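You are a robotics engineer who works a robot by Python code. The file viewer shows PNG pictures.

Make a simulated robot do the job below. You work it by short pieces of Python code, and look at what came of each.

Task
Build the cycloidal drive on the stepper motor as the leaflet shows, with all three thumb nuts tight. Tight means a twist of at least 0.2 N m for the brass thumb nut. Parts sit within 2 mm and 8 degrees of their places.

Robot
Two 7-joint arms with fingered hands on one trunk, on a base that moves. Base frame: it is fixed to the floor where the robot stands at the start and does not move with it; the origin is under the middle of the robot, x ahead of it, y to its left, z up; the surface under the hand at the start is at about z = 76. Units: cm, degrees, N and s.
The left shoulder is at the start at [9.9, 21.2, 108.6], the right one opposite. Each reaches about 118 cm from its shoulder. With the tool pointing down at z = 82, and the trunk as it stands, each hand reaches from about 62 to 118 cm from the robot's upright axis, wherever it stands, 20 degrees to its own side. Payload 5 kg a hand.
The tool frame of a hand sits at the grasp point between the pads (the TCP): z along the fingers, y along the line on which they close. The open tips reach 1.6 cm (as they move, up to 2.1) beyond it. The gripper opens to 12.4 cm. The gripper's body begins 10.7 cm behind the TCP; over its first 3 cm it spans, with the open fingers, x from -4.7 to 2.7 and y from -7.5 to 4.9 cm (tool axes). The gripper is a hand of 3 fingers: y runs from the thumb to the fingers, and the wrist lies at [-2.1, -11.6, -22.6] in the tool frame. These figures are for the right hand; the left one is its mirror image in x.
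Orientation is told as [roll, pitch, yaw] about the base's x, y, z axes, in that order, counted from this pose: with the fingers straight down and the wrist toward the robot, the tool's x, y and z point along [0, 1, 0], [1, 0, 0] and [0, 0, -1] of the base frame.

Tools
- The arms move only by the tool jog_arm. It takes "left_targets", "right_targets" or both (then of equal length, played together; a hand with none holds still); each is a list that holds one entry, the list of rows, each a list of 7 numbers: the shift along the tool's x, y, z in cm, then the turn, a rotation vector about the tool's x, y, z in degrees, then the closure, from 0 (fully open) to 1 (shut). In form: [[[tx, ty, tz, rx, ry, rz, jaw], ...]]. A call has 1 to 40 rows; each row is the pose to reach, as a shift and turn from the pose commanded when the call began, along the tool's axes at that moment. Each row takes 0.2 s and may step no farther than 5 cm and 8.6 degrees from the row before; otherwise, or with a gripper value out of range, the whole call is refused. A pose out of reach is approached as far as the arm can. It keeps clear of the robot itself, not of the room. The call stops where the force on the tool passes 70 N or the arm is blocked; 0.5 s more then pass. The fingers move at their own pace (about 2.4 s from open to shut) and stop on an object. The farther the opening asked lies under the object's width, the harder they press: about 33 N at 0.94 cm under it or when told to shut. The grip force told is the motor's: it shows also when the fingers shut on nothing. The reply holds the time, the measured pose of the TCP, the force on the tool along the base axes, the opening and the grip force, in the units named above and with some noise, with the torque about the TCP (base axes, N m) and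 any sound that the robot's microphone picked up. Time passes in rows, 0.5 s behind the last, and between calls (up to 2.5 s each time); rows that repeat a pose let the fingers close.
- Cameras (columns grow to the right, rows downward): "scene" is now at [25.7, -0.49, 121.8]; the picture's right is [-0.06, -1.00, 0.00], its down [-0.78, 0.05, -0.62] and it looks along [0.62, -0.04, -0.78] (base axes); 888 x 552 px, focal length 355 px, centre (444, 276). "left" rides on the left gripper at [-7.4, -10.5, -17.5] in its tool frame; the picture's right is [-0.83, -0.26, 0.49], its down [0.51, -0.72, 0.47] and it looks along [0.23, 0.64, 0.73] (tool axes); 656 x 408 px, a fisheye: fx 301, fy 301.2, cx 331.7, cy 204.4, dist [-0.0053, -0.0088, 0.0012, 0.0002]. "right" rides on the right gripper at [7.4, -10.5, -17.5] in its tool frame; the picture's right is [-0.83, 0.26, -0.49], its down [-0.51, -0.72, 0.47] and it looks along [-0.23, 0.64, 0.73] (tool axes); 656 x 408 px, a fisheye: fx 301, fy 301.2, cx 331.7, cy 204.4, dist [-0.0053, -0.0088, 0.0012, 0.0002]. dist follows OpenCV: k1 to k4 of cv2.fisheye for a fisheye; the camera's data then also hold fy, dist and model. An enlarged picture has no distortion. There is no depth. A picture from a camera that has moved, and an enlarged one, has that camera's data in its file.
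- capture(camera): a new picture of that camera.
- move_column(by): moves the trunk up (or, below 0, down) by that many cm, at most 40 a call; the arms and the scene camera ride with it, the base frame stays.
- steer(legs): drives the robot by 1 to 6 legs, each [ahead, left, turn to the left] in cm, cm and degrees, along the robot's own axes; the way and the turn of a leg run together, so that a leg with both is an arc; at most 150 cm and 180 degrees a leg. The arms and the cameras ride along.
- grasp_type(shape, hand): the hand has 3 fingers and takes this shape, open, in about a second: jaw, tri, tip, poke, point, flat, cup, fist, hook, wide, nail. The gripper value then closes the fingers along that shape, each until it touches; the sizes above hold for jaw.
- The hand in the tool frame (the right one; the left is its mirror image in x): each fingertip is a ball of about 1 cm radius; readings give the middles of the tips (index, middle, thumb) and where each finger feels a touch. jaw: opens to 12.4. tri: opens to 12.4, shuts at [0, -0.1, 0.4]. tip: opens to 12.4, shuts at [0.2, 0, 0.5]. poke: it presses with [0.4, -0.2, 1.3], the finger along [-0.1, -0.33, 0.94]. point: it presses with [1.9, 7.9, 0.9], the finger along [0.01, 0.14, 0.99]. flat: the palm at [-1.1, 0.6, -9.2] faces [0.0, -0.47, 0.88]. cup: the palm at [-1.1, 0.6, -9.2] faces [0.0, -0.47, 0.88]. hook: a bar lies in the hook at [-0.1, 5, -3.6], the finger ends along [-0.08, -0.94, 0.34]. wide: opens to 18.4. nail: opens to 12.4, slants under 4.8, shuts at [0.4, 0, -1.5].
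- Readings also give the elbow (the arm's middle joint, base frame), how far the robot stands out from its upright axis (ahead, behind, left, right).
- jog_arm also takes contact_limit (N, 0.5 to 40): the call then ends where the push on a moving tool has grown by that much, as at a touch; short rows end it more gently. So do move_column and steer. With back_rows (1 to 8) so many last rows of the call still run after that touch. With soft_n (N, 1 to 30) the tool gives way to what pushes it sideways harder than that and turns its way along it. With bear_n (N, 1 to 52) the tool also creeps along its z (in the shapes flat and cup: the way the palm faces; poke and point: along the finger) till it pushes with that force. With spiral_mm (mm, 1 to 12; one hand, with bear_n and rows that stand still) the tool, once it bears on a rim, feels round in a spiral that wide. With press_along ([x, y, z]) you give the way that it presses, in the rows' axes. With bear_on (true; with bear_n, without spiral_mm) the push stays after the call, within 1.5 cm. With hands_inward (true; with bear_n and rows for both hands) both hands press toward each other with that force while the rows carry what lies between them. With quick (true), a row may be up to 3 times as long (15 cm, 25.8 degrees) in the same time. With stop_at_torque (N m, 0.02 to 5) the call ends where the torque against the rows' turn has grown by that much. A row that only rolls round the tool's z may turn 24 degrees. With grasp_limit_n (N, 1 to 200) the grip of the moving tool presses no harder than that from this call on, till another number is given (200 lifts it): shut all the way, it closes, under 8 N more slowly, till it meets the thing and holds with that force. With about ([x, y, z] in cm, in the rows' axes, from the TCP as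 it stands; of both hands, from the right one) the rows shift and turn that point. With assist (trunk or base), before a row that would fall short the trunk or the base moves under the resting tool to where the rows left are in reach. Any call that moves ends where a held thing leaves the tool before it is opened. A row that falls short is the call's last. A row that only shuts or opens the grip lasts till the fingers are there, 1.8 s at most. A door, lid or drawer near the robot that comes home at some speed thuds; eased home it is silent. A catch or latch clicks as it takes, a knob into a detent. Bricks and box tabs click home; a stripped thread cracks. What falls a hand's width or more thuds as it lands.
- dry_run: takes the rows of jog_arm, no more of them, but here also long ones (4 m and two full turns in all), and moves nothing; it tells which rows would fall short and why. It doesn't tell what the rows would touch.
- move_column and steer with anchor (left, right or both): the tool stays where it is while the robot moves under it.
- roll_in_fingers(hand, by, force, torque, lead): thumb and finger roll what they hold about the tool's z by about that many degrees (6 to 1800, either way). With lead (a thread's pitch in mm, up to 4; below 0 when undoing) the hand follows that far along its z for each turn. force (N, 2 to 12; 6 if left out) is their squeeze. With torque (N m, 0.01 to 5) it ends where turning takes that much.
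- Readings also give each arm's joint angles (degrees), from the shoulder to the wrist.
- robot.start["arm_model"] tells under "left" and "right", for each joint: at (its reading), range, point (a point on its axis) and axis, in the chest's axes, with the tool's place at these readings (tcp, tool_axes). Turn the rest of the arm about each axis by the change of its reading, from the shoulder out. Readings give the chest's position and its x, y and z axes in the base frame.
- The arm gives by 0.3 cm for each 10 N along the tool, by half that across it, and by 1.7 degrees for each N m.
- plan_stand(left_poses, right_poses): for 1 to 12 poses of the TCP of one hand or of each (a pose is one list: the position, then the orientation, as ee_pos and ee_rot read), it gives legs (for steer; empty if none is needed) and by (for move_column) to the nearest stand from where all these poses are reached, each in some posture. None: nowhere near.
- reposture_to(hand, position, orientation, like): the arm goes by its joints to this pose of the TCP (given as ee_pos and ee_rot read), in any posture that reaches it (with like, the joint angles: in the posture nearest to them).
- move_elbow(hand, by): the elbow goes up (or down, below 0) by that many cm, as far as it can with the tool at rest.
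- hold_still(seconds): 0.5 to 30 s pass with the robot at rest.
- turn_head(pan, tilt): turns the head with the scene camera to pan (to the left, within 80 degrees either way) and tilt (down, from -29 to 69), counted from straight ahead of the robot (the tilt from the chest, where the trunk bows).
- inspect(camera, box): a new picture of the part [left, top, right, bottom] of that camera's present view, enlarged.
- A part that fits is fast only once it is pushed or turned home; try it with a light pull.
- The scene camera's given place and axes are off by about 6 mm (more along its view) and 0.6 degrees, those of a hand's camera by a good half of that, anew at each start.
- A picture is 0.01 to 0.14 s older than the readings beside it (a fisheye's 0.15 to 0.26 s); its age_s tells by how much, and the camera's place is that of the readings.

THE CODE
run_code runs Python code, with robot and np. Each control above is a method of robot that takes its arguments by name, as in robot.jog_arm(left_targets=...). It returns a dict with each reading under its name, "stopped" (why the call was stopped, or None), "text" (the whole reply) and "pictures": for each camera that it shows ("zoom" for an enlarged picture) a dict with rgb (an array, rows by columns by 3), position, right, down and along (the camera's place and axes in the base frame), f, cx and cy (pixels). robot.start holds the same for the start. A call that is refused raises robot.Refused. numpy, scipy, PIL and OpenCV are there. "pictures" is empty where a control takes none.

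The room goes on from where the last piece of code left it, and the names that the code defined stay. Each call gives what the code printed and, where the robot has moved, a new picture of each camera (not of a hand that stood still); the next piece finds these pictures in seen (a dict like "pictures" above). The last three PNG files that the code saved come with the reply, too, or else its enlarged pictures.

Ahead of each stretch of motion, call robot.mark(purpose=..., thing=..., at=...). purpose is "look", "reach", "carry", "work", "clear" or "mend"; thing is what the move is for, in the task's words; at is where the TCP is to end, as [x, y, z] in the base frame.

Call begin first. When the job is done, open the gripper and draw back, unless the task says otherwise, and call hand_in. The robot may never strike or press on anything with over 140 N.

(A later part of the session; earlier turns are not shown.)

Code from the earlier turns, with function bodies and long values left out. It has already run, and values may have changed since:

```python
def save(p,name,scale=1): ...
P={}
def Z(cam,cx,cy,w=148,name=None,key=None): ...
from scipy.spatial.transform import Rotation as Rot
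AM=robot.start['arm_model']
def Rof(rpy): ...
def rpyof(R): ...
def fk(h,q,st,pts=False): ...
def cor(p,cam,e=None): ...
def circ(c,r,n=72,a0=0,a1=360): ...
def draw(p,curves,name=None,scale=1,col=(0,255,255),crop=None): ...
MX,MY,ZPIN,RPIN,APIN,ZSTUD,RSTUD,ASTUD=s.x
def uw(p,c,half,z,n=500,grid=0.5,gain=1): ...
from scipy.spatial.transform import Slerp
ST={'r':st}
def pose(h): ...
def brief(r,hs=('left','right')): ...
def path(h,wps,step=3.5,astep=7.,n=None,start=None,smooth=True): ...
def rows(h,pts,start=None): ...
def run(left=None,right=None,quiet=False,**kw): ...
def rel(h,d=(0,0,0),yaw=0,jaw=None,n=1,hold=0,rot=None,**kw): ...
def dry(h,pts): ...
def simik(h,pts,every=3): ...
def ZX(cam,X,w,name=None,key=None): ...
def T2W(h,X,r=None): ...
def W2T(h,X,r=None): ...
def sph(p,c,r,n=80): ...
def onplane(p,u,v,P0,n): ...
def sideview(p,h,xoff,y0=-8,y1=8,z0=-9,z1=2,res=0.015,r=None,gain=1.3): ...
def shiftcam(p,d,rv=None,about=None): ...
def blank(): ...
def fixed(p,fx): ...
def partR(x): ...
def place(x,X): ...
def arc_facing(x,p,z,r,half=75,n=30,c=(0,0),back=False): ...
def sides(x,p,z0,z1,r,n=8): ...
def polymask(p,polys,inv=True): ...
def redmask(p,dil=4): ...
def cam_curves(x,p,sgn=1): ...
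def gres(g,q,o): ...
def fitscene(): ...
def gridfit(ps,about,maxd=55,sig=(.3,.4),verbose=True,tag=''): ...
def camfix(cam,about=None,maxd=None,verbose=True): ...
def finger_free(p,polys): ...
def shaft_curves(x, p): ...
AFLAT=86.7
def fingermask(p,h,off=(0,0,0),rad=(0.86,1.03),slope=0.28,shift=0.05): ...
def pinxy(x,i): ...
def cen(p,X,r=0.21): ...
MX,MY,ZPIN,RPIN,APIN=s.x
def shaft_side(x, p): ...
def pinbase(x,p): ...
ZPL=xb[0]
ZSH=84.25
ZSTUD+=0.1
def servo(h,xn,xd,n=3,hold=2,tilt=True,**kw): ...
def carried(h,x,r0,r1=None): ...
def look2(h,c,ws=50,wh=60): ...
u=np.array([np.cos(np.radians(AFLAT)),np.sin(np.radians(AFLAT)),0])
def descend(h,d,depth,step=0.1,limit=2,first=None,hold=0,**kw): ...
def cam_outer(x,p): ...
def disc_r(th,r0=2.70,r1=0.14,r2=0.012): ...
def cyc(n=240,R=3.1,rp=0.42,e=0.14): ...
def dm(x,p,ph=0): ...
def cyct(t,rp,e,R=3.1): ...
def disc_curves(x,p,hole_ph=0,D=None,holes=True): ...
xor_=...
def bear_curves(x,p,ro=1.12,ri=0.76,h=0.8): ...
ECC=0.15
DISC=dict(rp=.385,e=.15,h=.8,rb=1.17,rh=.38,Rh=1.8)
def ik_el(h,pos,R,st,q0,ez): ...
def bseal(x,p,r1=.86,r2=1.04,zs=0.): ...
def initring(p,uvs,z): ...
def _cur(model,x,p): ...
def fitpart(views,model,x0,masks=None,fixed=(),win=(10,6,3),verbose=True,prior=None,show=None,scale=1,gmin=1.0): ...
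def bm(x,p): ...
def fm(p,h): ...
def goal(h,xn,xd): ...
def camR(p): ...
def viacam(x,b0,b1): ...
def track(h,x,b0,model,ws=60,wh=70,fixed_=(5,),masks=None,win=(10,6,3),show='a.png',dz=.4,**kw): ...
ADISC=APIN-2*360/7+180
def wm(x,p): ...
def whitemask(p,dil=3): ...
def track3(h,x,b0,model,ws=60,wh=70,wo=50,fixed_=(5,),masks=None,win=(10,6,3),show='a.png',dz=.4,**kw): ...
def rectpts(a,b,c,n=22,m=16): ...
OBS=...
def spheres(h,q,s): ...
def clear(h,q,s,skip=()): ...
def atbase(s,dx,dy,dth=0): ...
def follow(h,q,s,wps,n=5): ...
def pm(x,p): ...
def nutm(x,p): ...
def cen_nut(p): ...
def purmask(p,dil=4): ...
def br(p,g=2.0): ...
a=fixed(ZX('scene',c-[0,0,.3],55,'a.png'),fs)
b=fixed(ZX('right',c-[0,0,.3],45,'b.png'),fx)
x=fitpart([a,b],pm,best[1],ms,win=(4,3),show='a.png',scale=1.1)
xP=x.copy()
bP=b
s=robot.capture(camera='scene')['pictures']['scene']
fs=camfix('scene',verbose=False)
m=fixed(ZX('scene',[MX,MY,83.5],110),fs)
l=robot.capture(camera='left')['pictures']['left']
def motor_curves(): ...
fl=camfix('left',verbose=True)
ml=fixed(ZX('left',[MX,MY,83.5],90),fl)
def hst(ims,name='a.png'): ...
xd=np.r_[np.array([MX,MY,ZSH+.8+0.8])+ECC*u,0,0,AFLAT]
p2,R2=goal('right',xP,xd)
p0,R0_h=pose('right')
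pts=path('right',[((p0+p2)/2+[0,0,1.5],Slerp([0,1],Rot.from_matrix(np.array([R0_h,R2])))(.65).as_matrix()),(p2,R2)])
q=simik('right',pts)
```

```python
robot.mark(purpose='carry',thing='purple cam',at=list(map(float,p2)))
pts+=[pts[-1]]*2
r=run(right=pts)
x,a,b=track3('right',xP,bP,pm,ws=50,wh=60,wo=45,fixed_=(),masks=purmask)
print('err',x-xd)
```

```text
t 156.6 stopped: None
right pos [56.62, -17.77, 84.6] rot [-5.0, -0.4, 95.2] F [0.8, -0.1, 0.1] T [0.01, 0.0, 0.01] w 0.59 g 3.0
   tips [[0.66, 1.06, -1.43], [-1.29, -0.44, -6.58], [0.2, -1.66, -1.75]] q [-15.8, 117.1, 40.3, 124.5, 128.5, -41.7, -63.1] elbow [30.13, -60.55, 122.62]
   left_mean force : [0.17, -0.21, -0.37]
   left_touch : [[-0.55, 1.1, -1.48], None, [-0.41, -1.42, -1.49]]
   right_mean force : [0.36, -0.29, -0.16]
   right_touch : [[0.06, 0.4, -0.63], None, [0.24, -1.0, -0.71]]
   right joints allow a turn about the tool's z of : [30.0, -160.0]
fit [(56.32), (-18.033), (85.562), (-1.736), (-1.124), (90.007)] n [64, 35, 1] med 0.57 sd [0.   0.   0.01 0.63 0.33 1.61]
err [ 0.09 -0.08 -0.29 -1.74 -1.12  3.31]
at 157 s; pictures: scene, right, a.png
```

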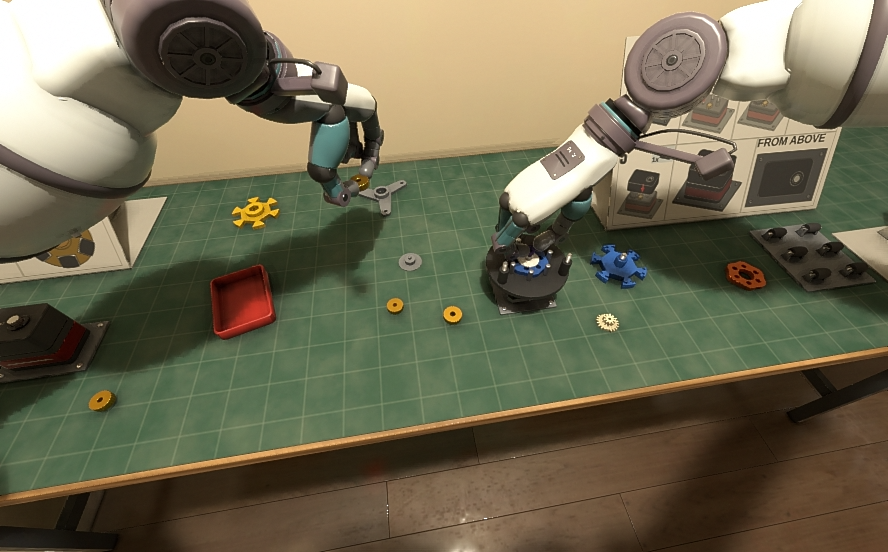

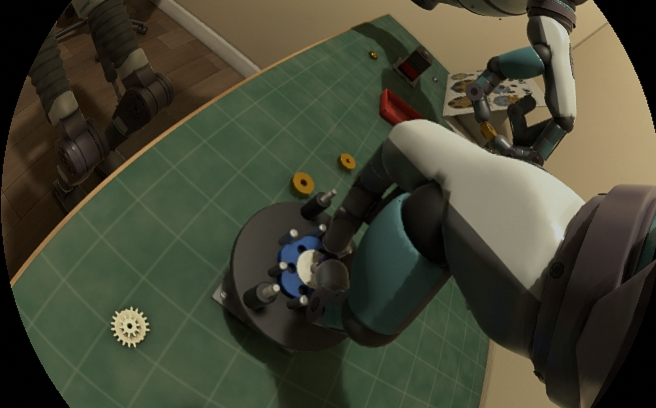

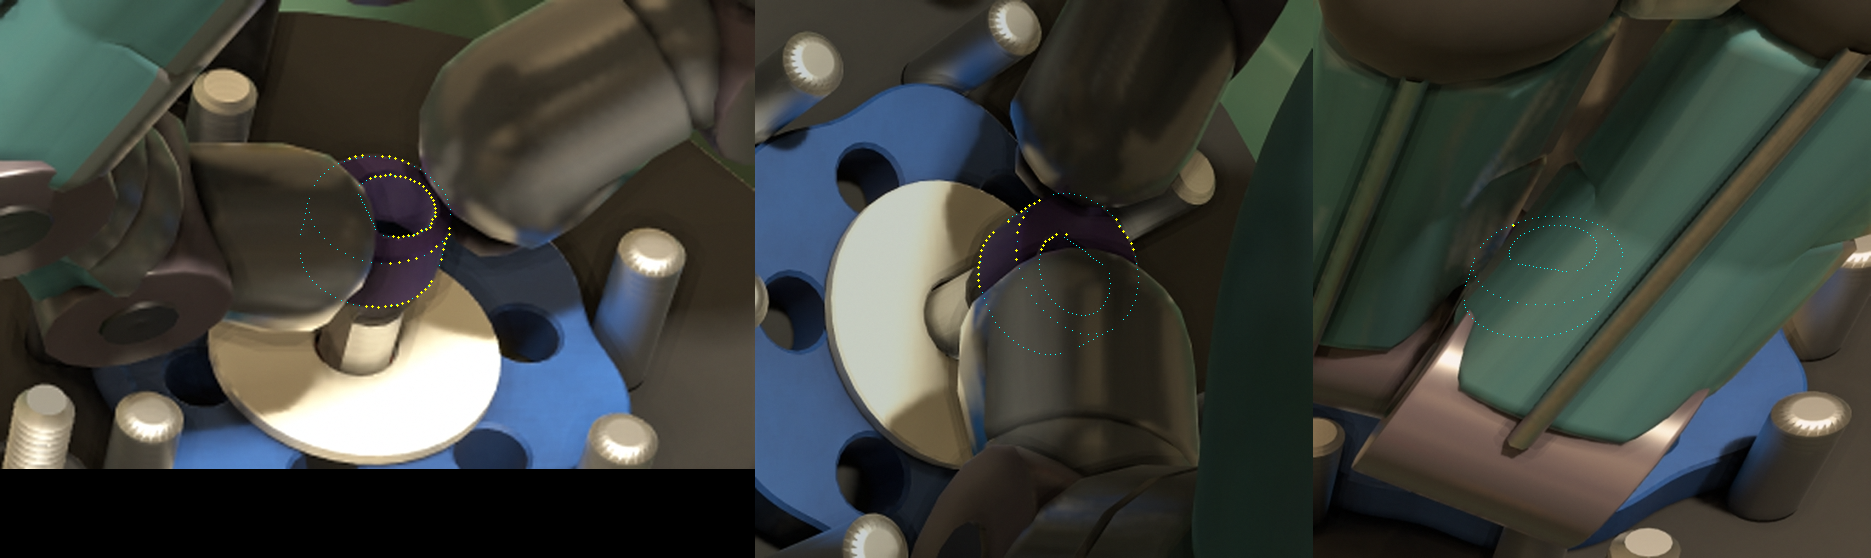

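```python
xv=viacam(xP,bP,b); print('via',xv.round(3))
ms=[fingermask(p,'right',rad=(.82,.97))&purmask(p) for p in (a,b)]
A_,B_=br(a,2.2),br(b,2.5)
x1=fitpart([A_,B_],pm,xv,ms,fixed=(3,4,5),win=(8,5,3))
x2=fitpart([A_,B_],pm,x1,ms,fixed=(5,),win=(4,3))
x3=fitpart([A_,B_],pm,x2,ms,fixed=(),win=(4,3),show='a.png',scale=1.2)
for xx in (xv,x1,x2,x3): print('bore bottom',(place(xx,[-ECC,0,-.8])-[MX,MY,ZSH]).round(3))
```

```text
via [ 56.28 -18.08  85.55   0.22   0.1   86.69]
fit [(56.324), (-18.044), (85.564), (0.221), (0.096), (86.693)] n [82, 48] med 1.0 sd [0.   0.   0.01]
fit [(56.323), (-18.032), (85.564), (-1.877), (-1.004), (86.693)] n [79, 46] med 0.67 sd [0.   0.   0.   0.52 0.29]
fit [(56.32), (-18.037), (85.561), (-1.316), (-1.102), (90.73)] n [81, 42] med 0.57 sd [0.   0.   0.   0.49 0.29 1.21]
bore bottom [ 0.05 -0.12  0.5 ]
bore bottom [ 0.1  -0.09  0.51]
bore bottom [ 0.11 -0.11  0.52]
bore bottom [ 0.12 -0.1   0.52]
at 157 s; pictures: a.png
```

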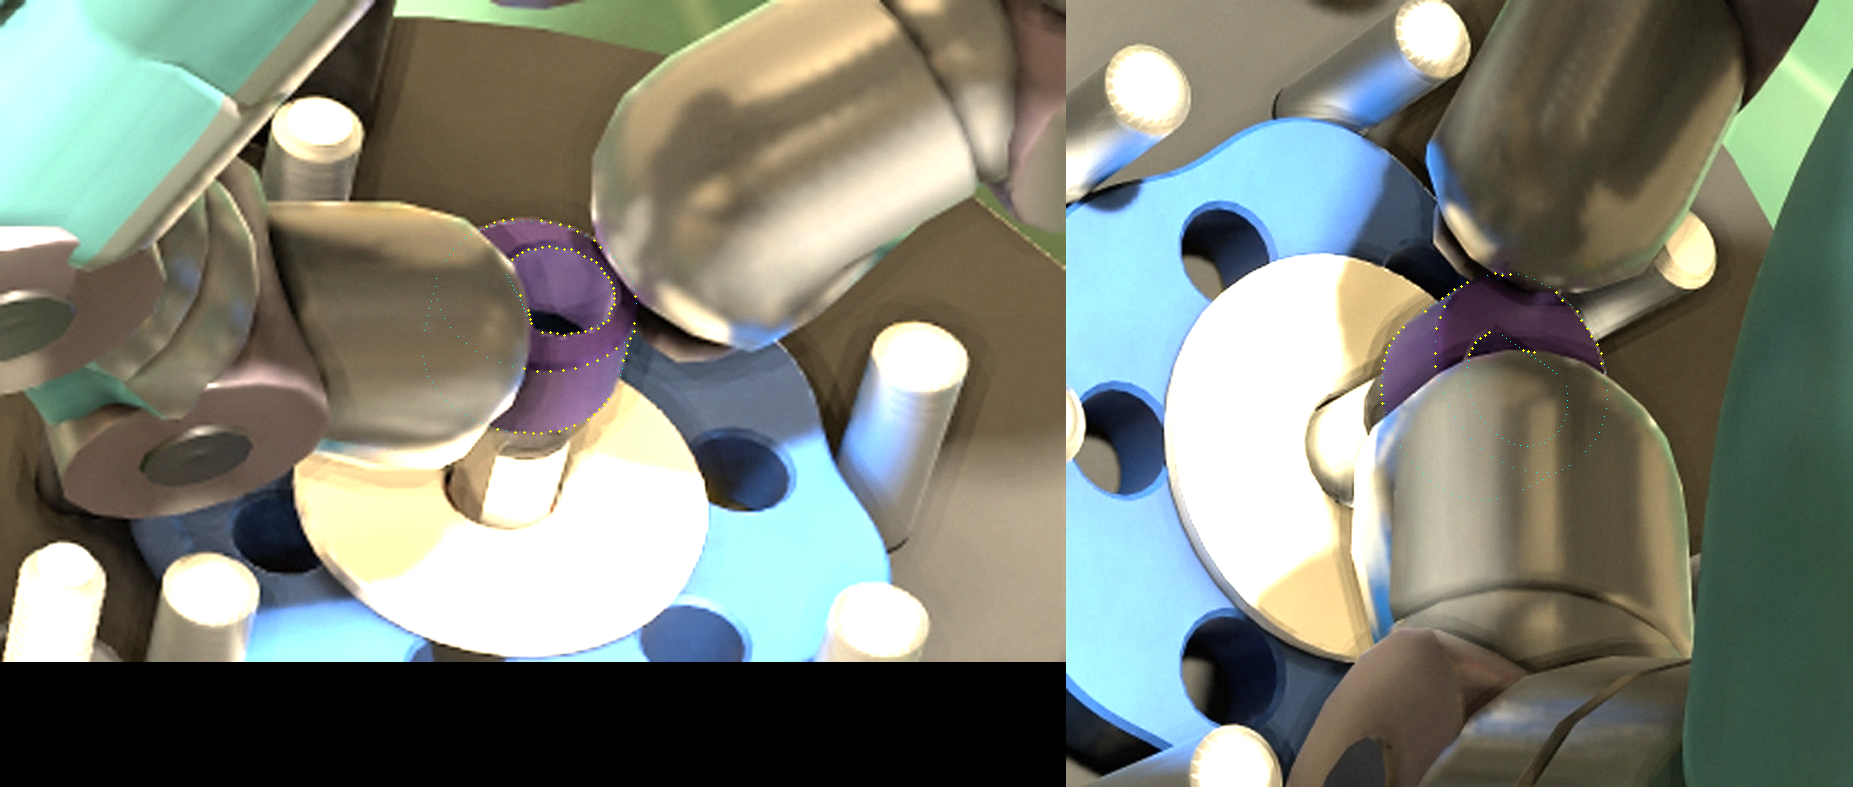

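```python
xn=x3.copy(); xn[3:]=[-1.0,-.7,88.5]
xd=np.r_[np.array([MX,MY,ZSH+.8+.15])+ECC*u,0,0,AFLAT]
robot.mark(purpose='carry',thing='purple cam',at=list(map(float,goal('right',xn,xd)[0])))
r=servo('right',xn,xd,n=2,hold=2)
def trackP(x,b0,show='a.png'):
    fx=camfix('right',verbose=False); b1=fixed(cor(Z('right',330,260,60),'right'),fx)
    xv=viacam(x,b0,b1); fs=camfix('scene',verbose=False); c=xv[:3]-[0,0,.5]
    a=fixed(ZX('scene',c,50),fs); b=fixed(ZX('right',c,60),fx)
    ms=[fingermask(p,'right',rad=(.82,.97))&purmask(p) for p in (a,b)]
    A_,B_=br(a,2.2),br(b,2.5)
    x1=fitpart([A_,B_],pm,xv,ms,fixed=(3,4,5),win=(8,5,3))
    x3=fitpart([A_,B_],pm,x1,ms,fixed=(),win=(4,3),show=show,scale=1.2)
    for xx in (xv,x1,x3): print('bore bottom',(place(xx,[-ECC,0,-.8])-[MX,MY,ZSH]).round(3))
    return x1,x3,a,b
x1,x3,a,b=trackP(xn,b)
```

```text
t 157.5 stopped: None
right pos [56.51, -17.65, 84.28] rot [-4.4, -1.1, 93.4] F [0.0, -0.6, 0.2] T [0.0, -0.01, 0.02] w 0.59 g 3.0
   tips [[0.66, 1.06, -1.43], [-1.28, -0.34, -6.47], [0.2, -1.66, -1.75]] q [-15.9, 116.8, 39.8, 124.8, 128.4, -40.7, -61.7] elbow [29.89, -60.23, 122.35]
   left_mean force : [-0.03, 0.5, -0.4]
   left_touch : [[-0.49, 1.15, -1.41], None, [-0.36, -1.51, -1.5]]
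   right_mean force : [0.38, -0.12, 0.14]
   right_touch : [[0.11, 0.38, -0.66], None, [0.26, -0.98, -0.69]]
   right joints allow a turn about the tool's z of : [30.0, -160.0]
fit [(56.209), (-17.969), (85.28), (-0.3), (-0.009), (86.649)] n [83, 49] med 0.61 sd [0. 0. 0.]
fit [(56.207), (-17.969), (85.281), (-0.15), (-0.672), (87.165)] n [85, 50] med 0.63 sd [0.   0.   0.   0.45 0.31 1.21]
bore bottom [-0.02 -0.03  0.24]
bore bottom [-0.02 -0.02  0.23]
bore bottom [-0.01 -0.02  0.23]
at 158 s; pictures: scene, a.png
```

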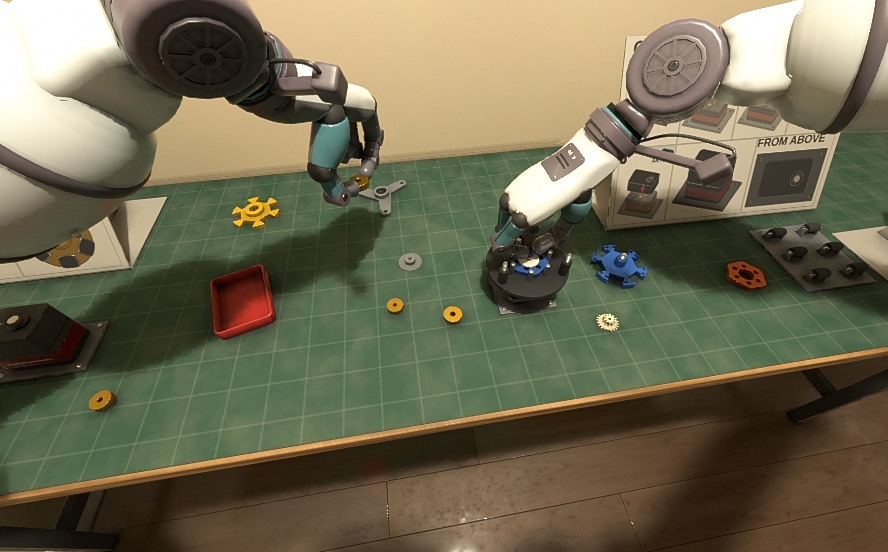

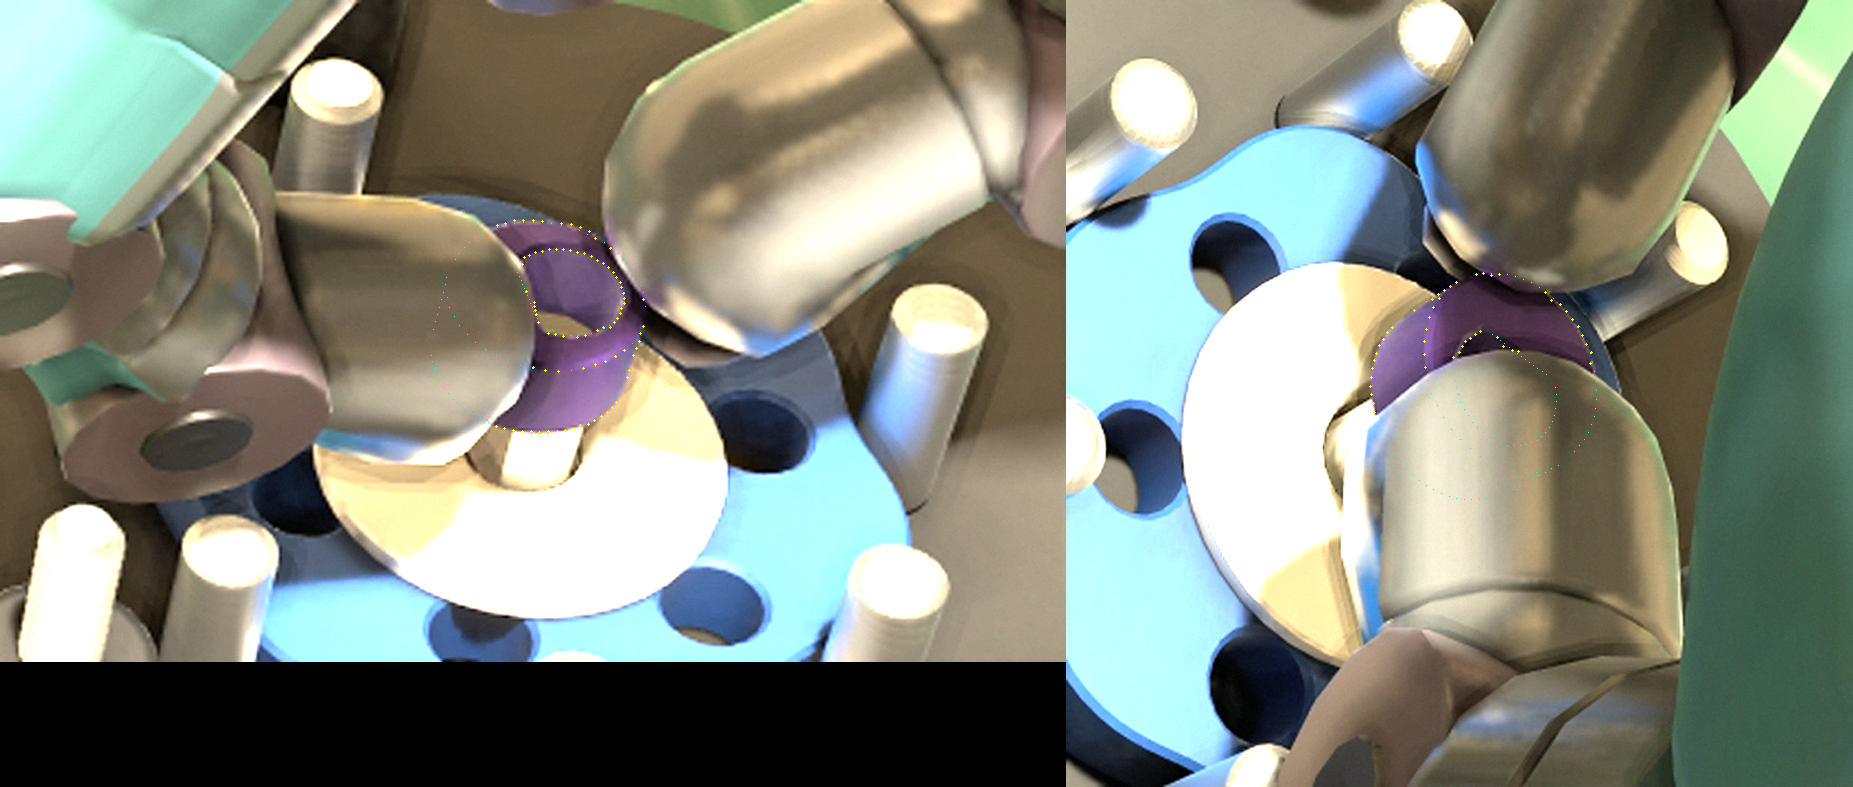

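```python
robot.mark(purpose='carry',thing='purple cam',at=list(map(float,pose('right')[0]-[0,0,.8])))
r=descend('right',[.015,.02],.85,step=.12,limit=2.5,hold=1)
x1,x3,a,b=trackP(x3,b)
```

```text
t 159.3 stopped: None
right pos [56.47, -17.68, 83.52] rot [-4.4, -1.1, 93.4] F [0.0, 0.7, -0.1] T [-0.02, 0.01, 0.01] w 0.63 g 2.7
   tips [[0.66, 1.06, -1.43], [-1.28, -0.34, -6.47], [0.2, -1.66, -1.75]] q [-16.7, 116.9, 39.6, 124.7, 128.0, -40.0, -62.0] elbow [30.24, -60.51, 122.05]
   left_touch : [[-0.58, 1.08, -1.31], None, [-0.34, -1.37, -1.47]]
   right_touch : [[0.27, 0.79, -0.66], None, [0.2, -1.03, -0.75]]
   right joints allow a turn about the tool's z of : [30.0, -160.0]
fit [(56.196), (-17.959), (84.529), (-0.196), (-0.635), (87.191)] n [66, 45] med 0.57 sd [0. 0. 0.]
fit [(56.197), (-17.96), (84.53), (-0.252), (-0.869), (86.461)] n [65, 45] med 0.55 sd [0.   0.   0.   0.53 0.36 1.3 ]
bore bottom [-0.01 -0.01 -0.52]
bore bottom [-0.02 -0.01 -0.52]
bore bottom [-0.02 -0.01 -0.52]
at 159 s; pictures: scene, right, a.png
```

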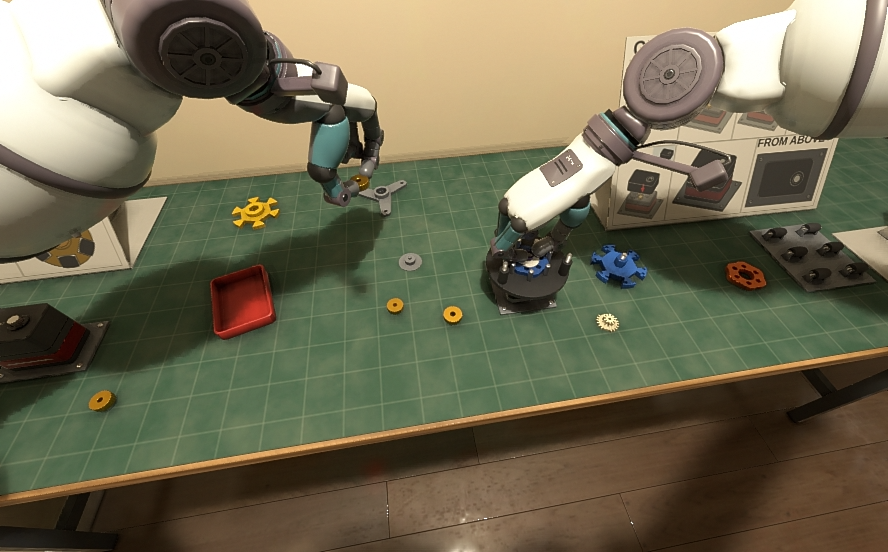

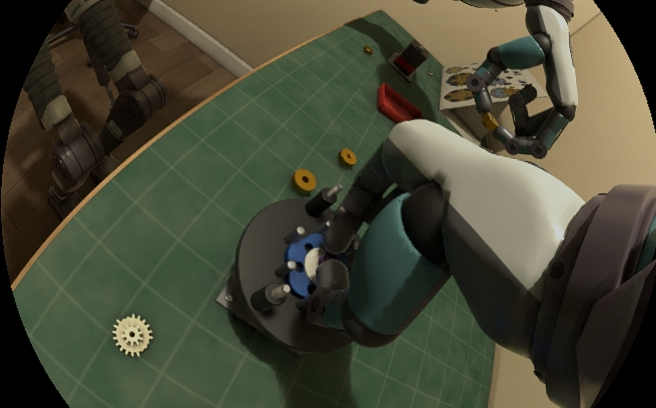

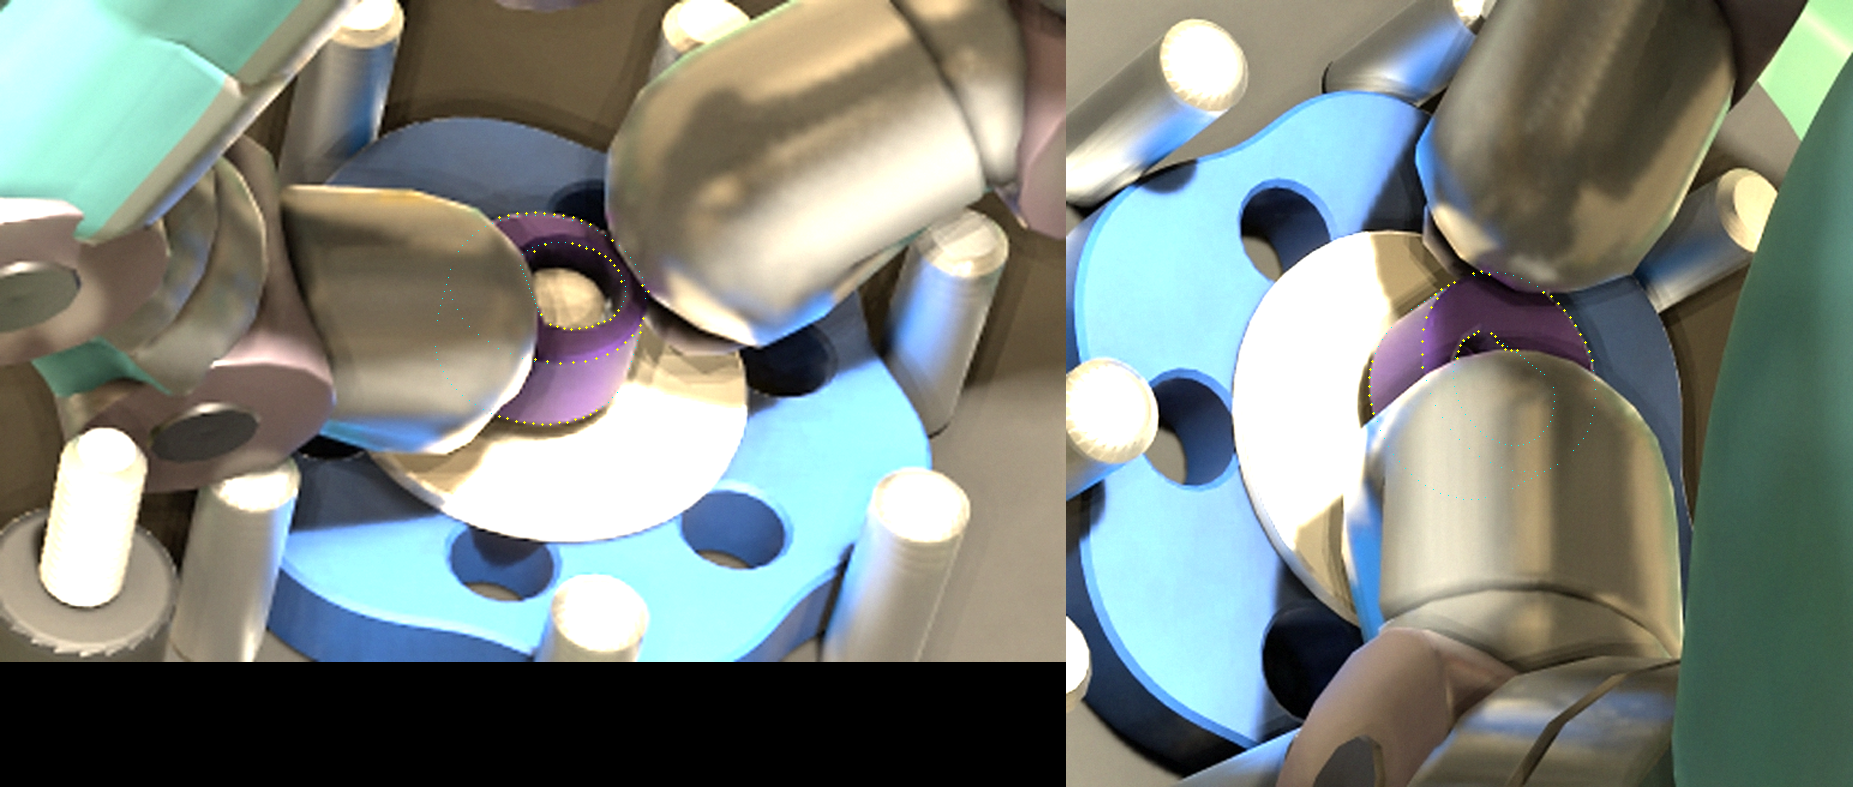

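```python
p,R=pose('right')
robot.mark(purpose='clear',thing='purple cam',at=list(map(float,p+[0,0,3])))
pts=[(p+[0,0,.03],R,.9),(p+[0,0,.08],R,.87),(p+[0,0,.12],R,.87),(p+[0,0,.6],R,.86),(p+[0,0,1.8],R,.84),(p+[0,0,3.4],R,.82),(p+[0,0,4],R,.8)]
r=run(right=pts)
fs=camfix('scene',verbose=False); fx=camfix('right',verbose=False)
a=fixed(ZX('scene',[MX,MY,84],50),fs); b=fixed(ZX('right',[MX,MY,84],60),fx)
xs=np.r_[np.array([MX,MY,ZSH])+ECC*u,0,0,AFLAT]
xs=fitpart([br(a,1.6),br(b,1.6)],pm,xs,[purmask(a),purmask(b)],fixed=(3,4),show='a.png')
```

```text
t 162.0 stopped: None
right pos [56.47, -17.64, 87.6] rot [-4.4, -1.1, 93.4] F [0.2, -0.8, -0.2] T [-0.03, 0.03, 0.03] w 2.46 g 0.0
   tips [[0.5, 2.23, -1.52], [-1.18, -0.45, -5.63], [0.23, -2.32, -1.71]] q [-13.0, 116.2, 41.2, 124.9, 129.9, -43.8, -60.2] elbow [28.94, -60.95, 122.9]
   left_touch : [[-0.54, 1.15, -1.41], None, [-0.45, -1.35, -1.43]]
   right joints allow a turn about the tool's z of : [30.0, -160.0]
fit [(56.228), (-17.934), (84.286), (0.0), (0.0), (85.512)] n [124, 118] med 0.89 sd [0.   0.   0.   0.83]
at 162 s; pictures: scene, right, a.png
```

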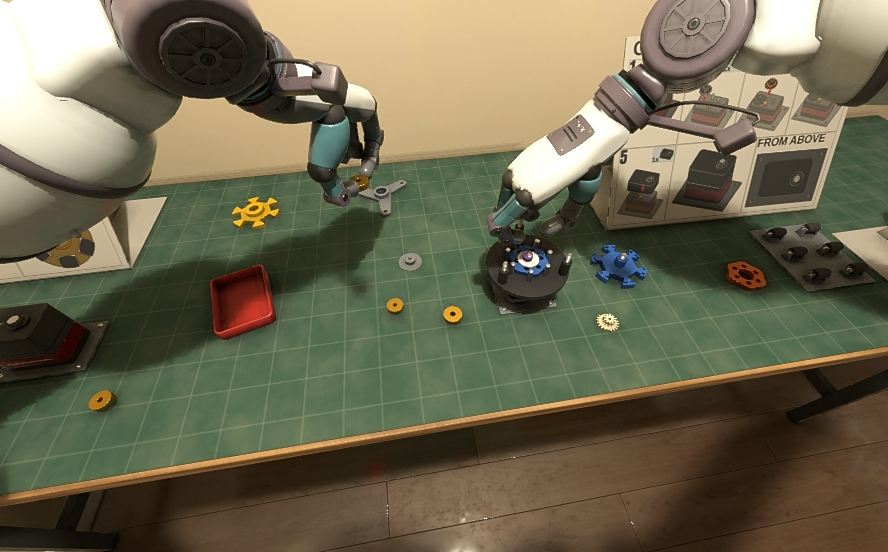

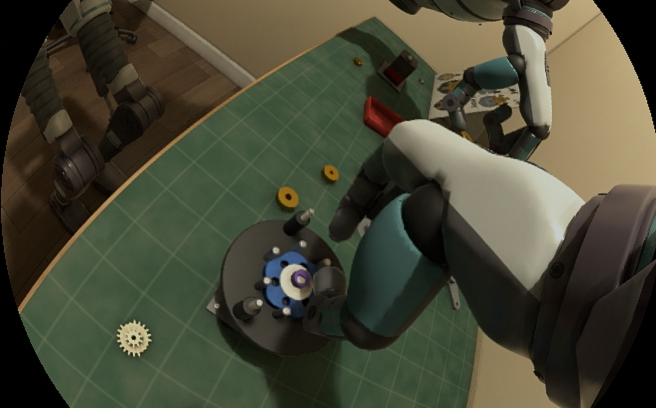

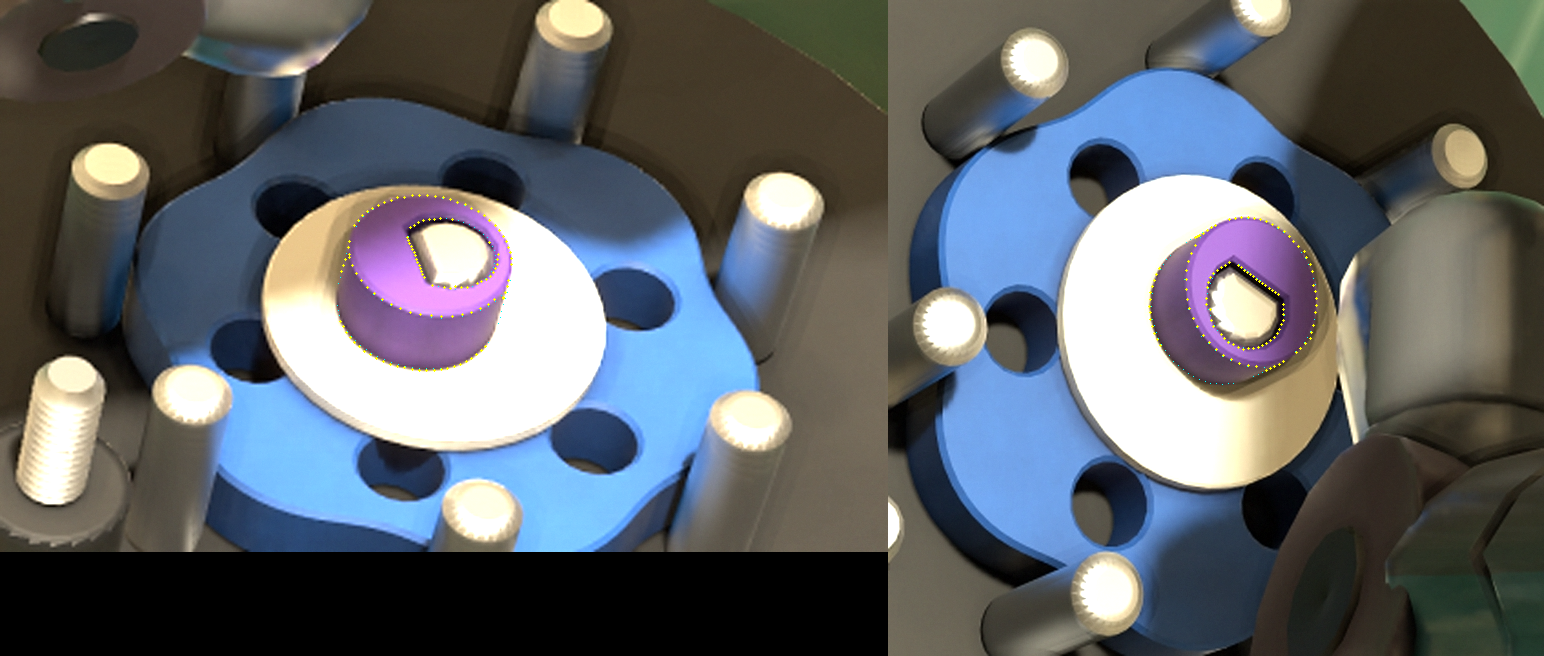

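```python
xPseat=xs.copy()
print(xor_, DISC)
s=ST['r']
qR=s['right_joint angles']; qL=s['left_joint angles']
for yaw in (31,91):
    q,c,e=follow('right',qR,s,[((55,-28,91),(93+yaw)/2+10),((50.3,-54.8,84),yaw),((50.3,-54.8,76),yaw)])
    print('R',yaw,q.round(0),c,e,fk('right',q,s,True)[2][3].round(0))
for ez in (None,105,112):
    q0=qL if ez is None else ik_el('left',*pose('left'),s,qL,ez)[0]
    for spot,yw in (((63,10),-30),((60,10),-30),((55,11),-30),((55,11),-50)):
        q,c,e=follow('left',q0,s,[((*spot,75.7),yw)])
        print('L',ez,spot,yw,np.round(q),c,e,fk('left',q,s,True)[2][3].round(0))
    for yb in (0,30,-30,60):
        q2,c,e=follow('left',q,s,[((56,14,90),-30),((62,45,94),(yb-30)/2),((69,64,84),yb),((70.5,65.8,75.6),yb)])
        print('   bear',yb,np.round(q2),c,e,fk('left',q2,s,True)[2][3].round(0))
print(AM['left']['range'])
save(P['bear2_hi'],'a.png')
```

```text
[ 50.29 -54.77  76.89   0.     0.     0.99   0.38   0.15   0.77   1.17   0.38   1.8 ] {'rp': 0.385, 'e': 0.15, 'h': 0.8, 'rb': 1.17, 'rh': 0.38, 'Rh': 1.8}
R 31 [ -5.  60.  45. 115.  88. -68. -30.] (5.4, 'hand-table') 0.0 [ -2. -62.  92.]
R 91 [ -9.  82.  36.  99. 121. -82. -92.] (5.2, 'fore-cyc') 0.0 [  9. -66. 105.]
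L None (63, 10) -30 [ 90.  50. -66. 129.  45. -73.  44.] (5.1, 'hand-table') 0.0 [38. 58. 92.]
L None (60, 10) -30 [ 89.  52. -66. 133.  43. -74.  47.] (5.1, 'hand-table') 0.0 [37. 59. 92.]
L None (55, 11) -30 [ 87.  55. -67. 140.  41. -75.  50.] (5.1, 'hand-table') 0.0 [34. 61. 92.]
L None (55, 11) -50 [ 88.  58. -66. 136.  55. -64.  26.] (5.1, 'hand-table') 0.0 [33. 62. 94.]
   bear 0 [ 86.  87. -62.  96.  79. -42.  13.] (4.4, 'hand-omni') 0.0 [ 16.  71. 107.]
   bear 30 [ 86.  85. -62. 102.  53. -57.  59.] (4.5, 'hand-box') 0.0 [ 17.  71. 106.]
   bear -30 [ 86.  83. -60.  85. 109. -49. -39.] (4.1, 'hand-omni') 0.0 [ 18.  71. 106.]
   bear 60 [ 87.  79. -60. 102.  44. -80.  87.] (4.2, 'hand-box') 0.0 [ 21.  70. 103.]
L 105 (63, 10) -30 [102.  53. -80. 129.  46. -67.  50.] (5.1, 'hand-table') 0.0 [39. 59. 98.]
L 105 (60, 10) -30 [101.  54. -80. 133.  44. -68.  53.] (5.1, 'hand-table') 0.0 [38. 60. 98.]
L 105 (55, 11) -30 [100.  57. -81. 140.  41. -70.  56.] (5.1, 'hand-table') 0.0 [36. 62. 98.]
L 105 (55, 11) -50 [101.  60. -80. 136.  55. -58.  31.] (5.1, 'hand-table') 0.0 [35. 63. 99.]
   bear 0 [102.  87. -79.  96.  79. -41.  14.] (4.4, 'hand-omni') 0.0 [ 16.  71. 108.]
   bear 30 [102.  85. -79. 102.  53. -56.  60.] (4.5, 'hand-box') 0.0 [ 17.  71. 107.]
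   bear -30 [101.  84. -77.  85. 112. -48. -40.] (4.1, 'hand-omni') 0.0 [ 18.  71. 107.]
   bear 60 [102.  80. -77. 102.  46. -78.  90.] (4.2, 'hand-box') 0.0 [ 21.  70. 106.]
L 112 (63, 10) -30 [115.  53. -94. 129.  46. -61.  57.] (5.1, 'hand-table') 0.0 [ 41.  60. 104.]
L 112 (60, 10) -30 [114.  54. -95. 133.  44. -63.  59.] (5.1, 'hand-table') 0.0 [ 40.  60. 103.]
L 112 (55, 11) -30 [113.  57. -96. 140.  41. -65.  63.] (5.1, 'hand-table') 0.0 [ 38.  62. 103.]
L 112 (55, 11) -50 [115.  60. -96. 136.  54. -51.  36.] (5.1, 'hand-table') 0.0 [ 36.  63. 104.]
   bear 0 [118.  87. -96.  96.  80. -40.  14.] (4.4, 'hand-omni') 0.0 [ 16.  71. 109.]
   bear 30 [118.  85. -96. 102.  54. -54.  61.] (4.5, 'hand-box') 0.0 [ 17.  71. 108.]
   bear -30 [117.  84. -94.  85. 114. -46. -41.] (4.1, 'hand-omni') 0.0 [ 18.  71. 108.]
   bear 60 [117.  80. -95. 102.  48. -76.  92.] (4.2, 'hand-box') 0.0 [ 22.  70. 108.]
[[-66.0, 170.0], [-23.0, 147.0], [-147.0, 147.0], [2.0, 144.0], [-164.0, 164.0], [-115.0, 115.0], [-172.0, 172.0]]
at 162 s; pictures: a.png
```

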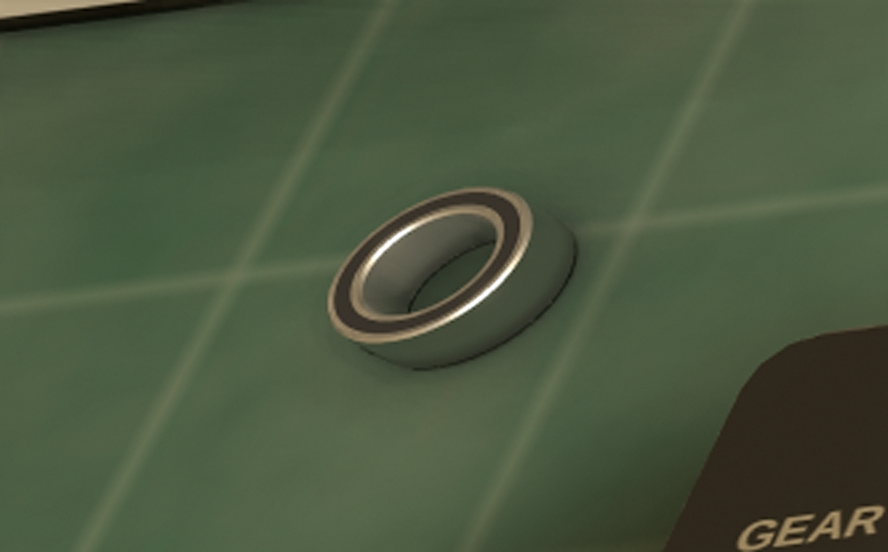

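```python
fs=camfix('scene',verbose=False)
o=fixed(ZX('scene',[51,-58,76.5],170),fs)
hst([o,uw(o,[50.3,-58],12,76.3,n=552,grid=2)])
xo=fitpart([fixed(ZX('scene',xor_[:3],60),fs)],lambda x,p:disc_curves(x,p,30),xor_[:6],fixed=(2,3,4))
hst([o,uw(o,[50.3,-58],12,76.3,n=552,grid=2)])
```

```text
fit [(50.286), (-54.792), (76.89), (0.0), (0.0), (1.004)] n [390] med 0.31 sd [0.   0.   0.06]
at 162 s; pictures: a.png
```

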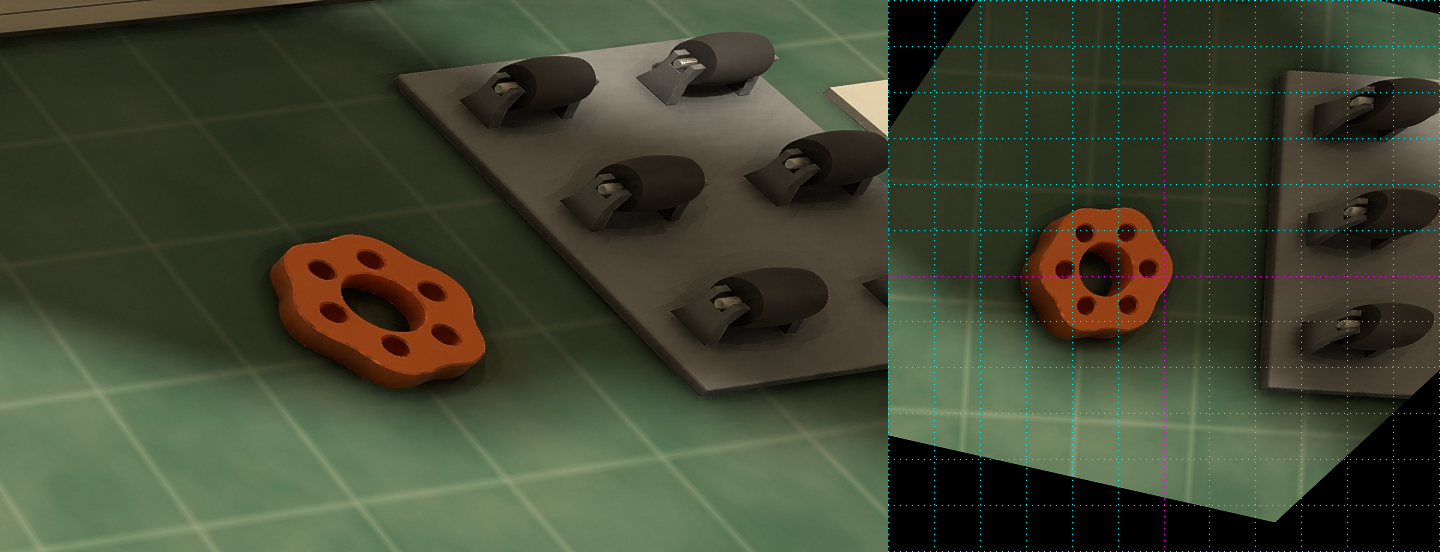

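```python
xor_[:2]=xo[:2]
Rr=Rof([0,0,91]); tR=np.array([xo[0],xo[1],78.3])-Rr@np.array([0.05,-.05,0])
pR=path('right',[((55.5,-24,90.5),[-2,0,93],.72),((51.5,-47,86),Rr,.56),(tR+[0.1,1.2,2.5],Rr,.54),(tR,Rr,.54)])
tL=np.array([62.6,9.3,77.4])
pL=path('left',[(tL+[.3,-.5,4],[0,0,-30]),(tL,[0,0,-30])],n=len(pR))
print(len(pR))
robot.mark(purpose='reach',thing='orange disc (right hand); thumb nut set down near the motor (left hand)',at=list(map(float,tR)))
r=run(left=pL+[pL[-1]]*2,right=pR+[pR[-1]]*2)
fs=camfix('scene',verbose=False); fx=camfix('right',verbose=False); fl=camfix('left',verbose=False)
a=fixed(ZX('scene',xo[:3]+[0,0,1],110),fs); b=fixed(ZX('right',xo[:3]+[0,0,1],130),fx)
hst([draw(a,disc_curves(xo,a,30)),draw(b,disc_curves(xo,b,30))])
c=T2W('left',[-.4,-.1,-1.2])
al=fixed(ZX('scene',c,60),fs); bl=fixed(ZX('left',c,70),fl); hst([al,bl],'b.png')
```

```text
14
t 165.4 stopped: None
left pos [62.88, 9.14, 77.5] rot [0.1, -0.1, -30.0] F [-0.1, 0.4, -0.1] T [0.01, 0.0, -0.01] w 1.78 g 8.6
   tips [[-0.53, 1.73, -1.5], [1.2, -0.34, -7.06], [-0.27, -2.25, -1.7]] q [90.4, 49.0, -64.3, 130.0, 45.6, -75.5, 44.4] elbow [38.65, 57.47, 91.94]
right pos [50.11, -54.68, 78.09] rot [0.2, -0.1, 91.0] F [0.3, 0.0, -0.5] T [0.01, -0.03, 0.03] w 5.6 g 0.1
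   tips [[0.23, 3.82, -0.73], [-1.18, -0.45, -5.63], [0.04, -3.92, -0.89]] q [-3.9, 81.1, 34.9, 100.0, 119.5, -85.1, -89.1] elbow [8.6, -66.45, 103.95]
   left_mean force : [0.16, 0.11, -0.46]
   left_touch : [[-0.58, 1.12, -1.45], None, [-0.38, -1.41, -1.43]]
   right_mean force : [-0.11, 0.22, -0.52]
   left joints allow a turn about the tool's z of : [220.0, -110.0]
   right joints allow a turn about the tool's z of : [230.0, -100.0]
at 165 s; pictures: scene, right, left, a.png, b.png
```

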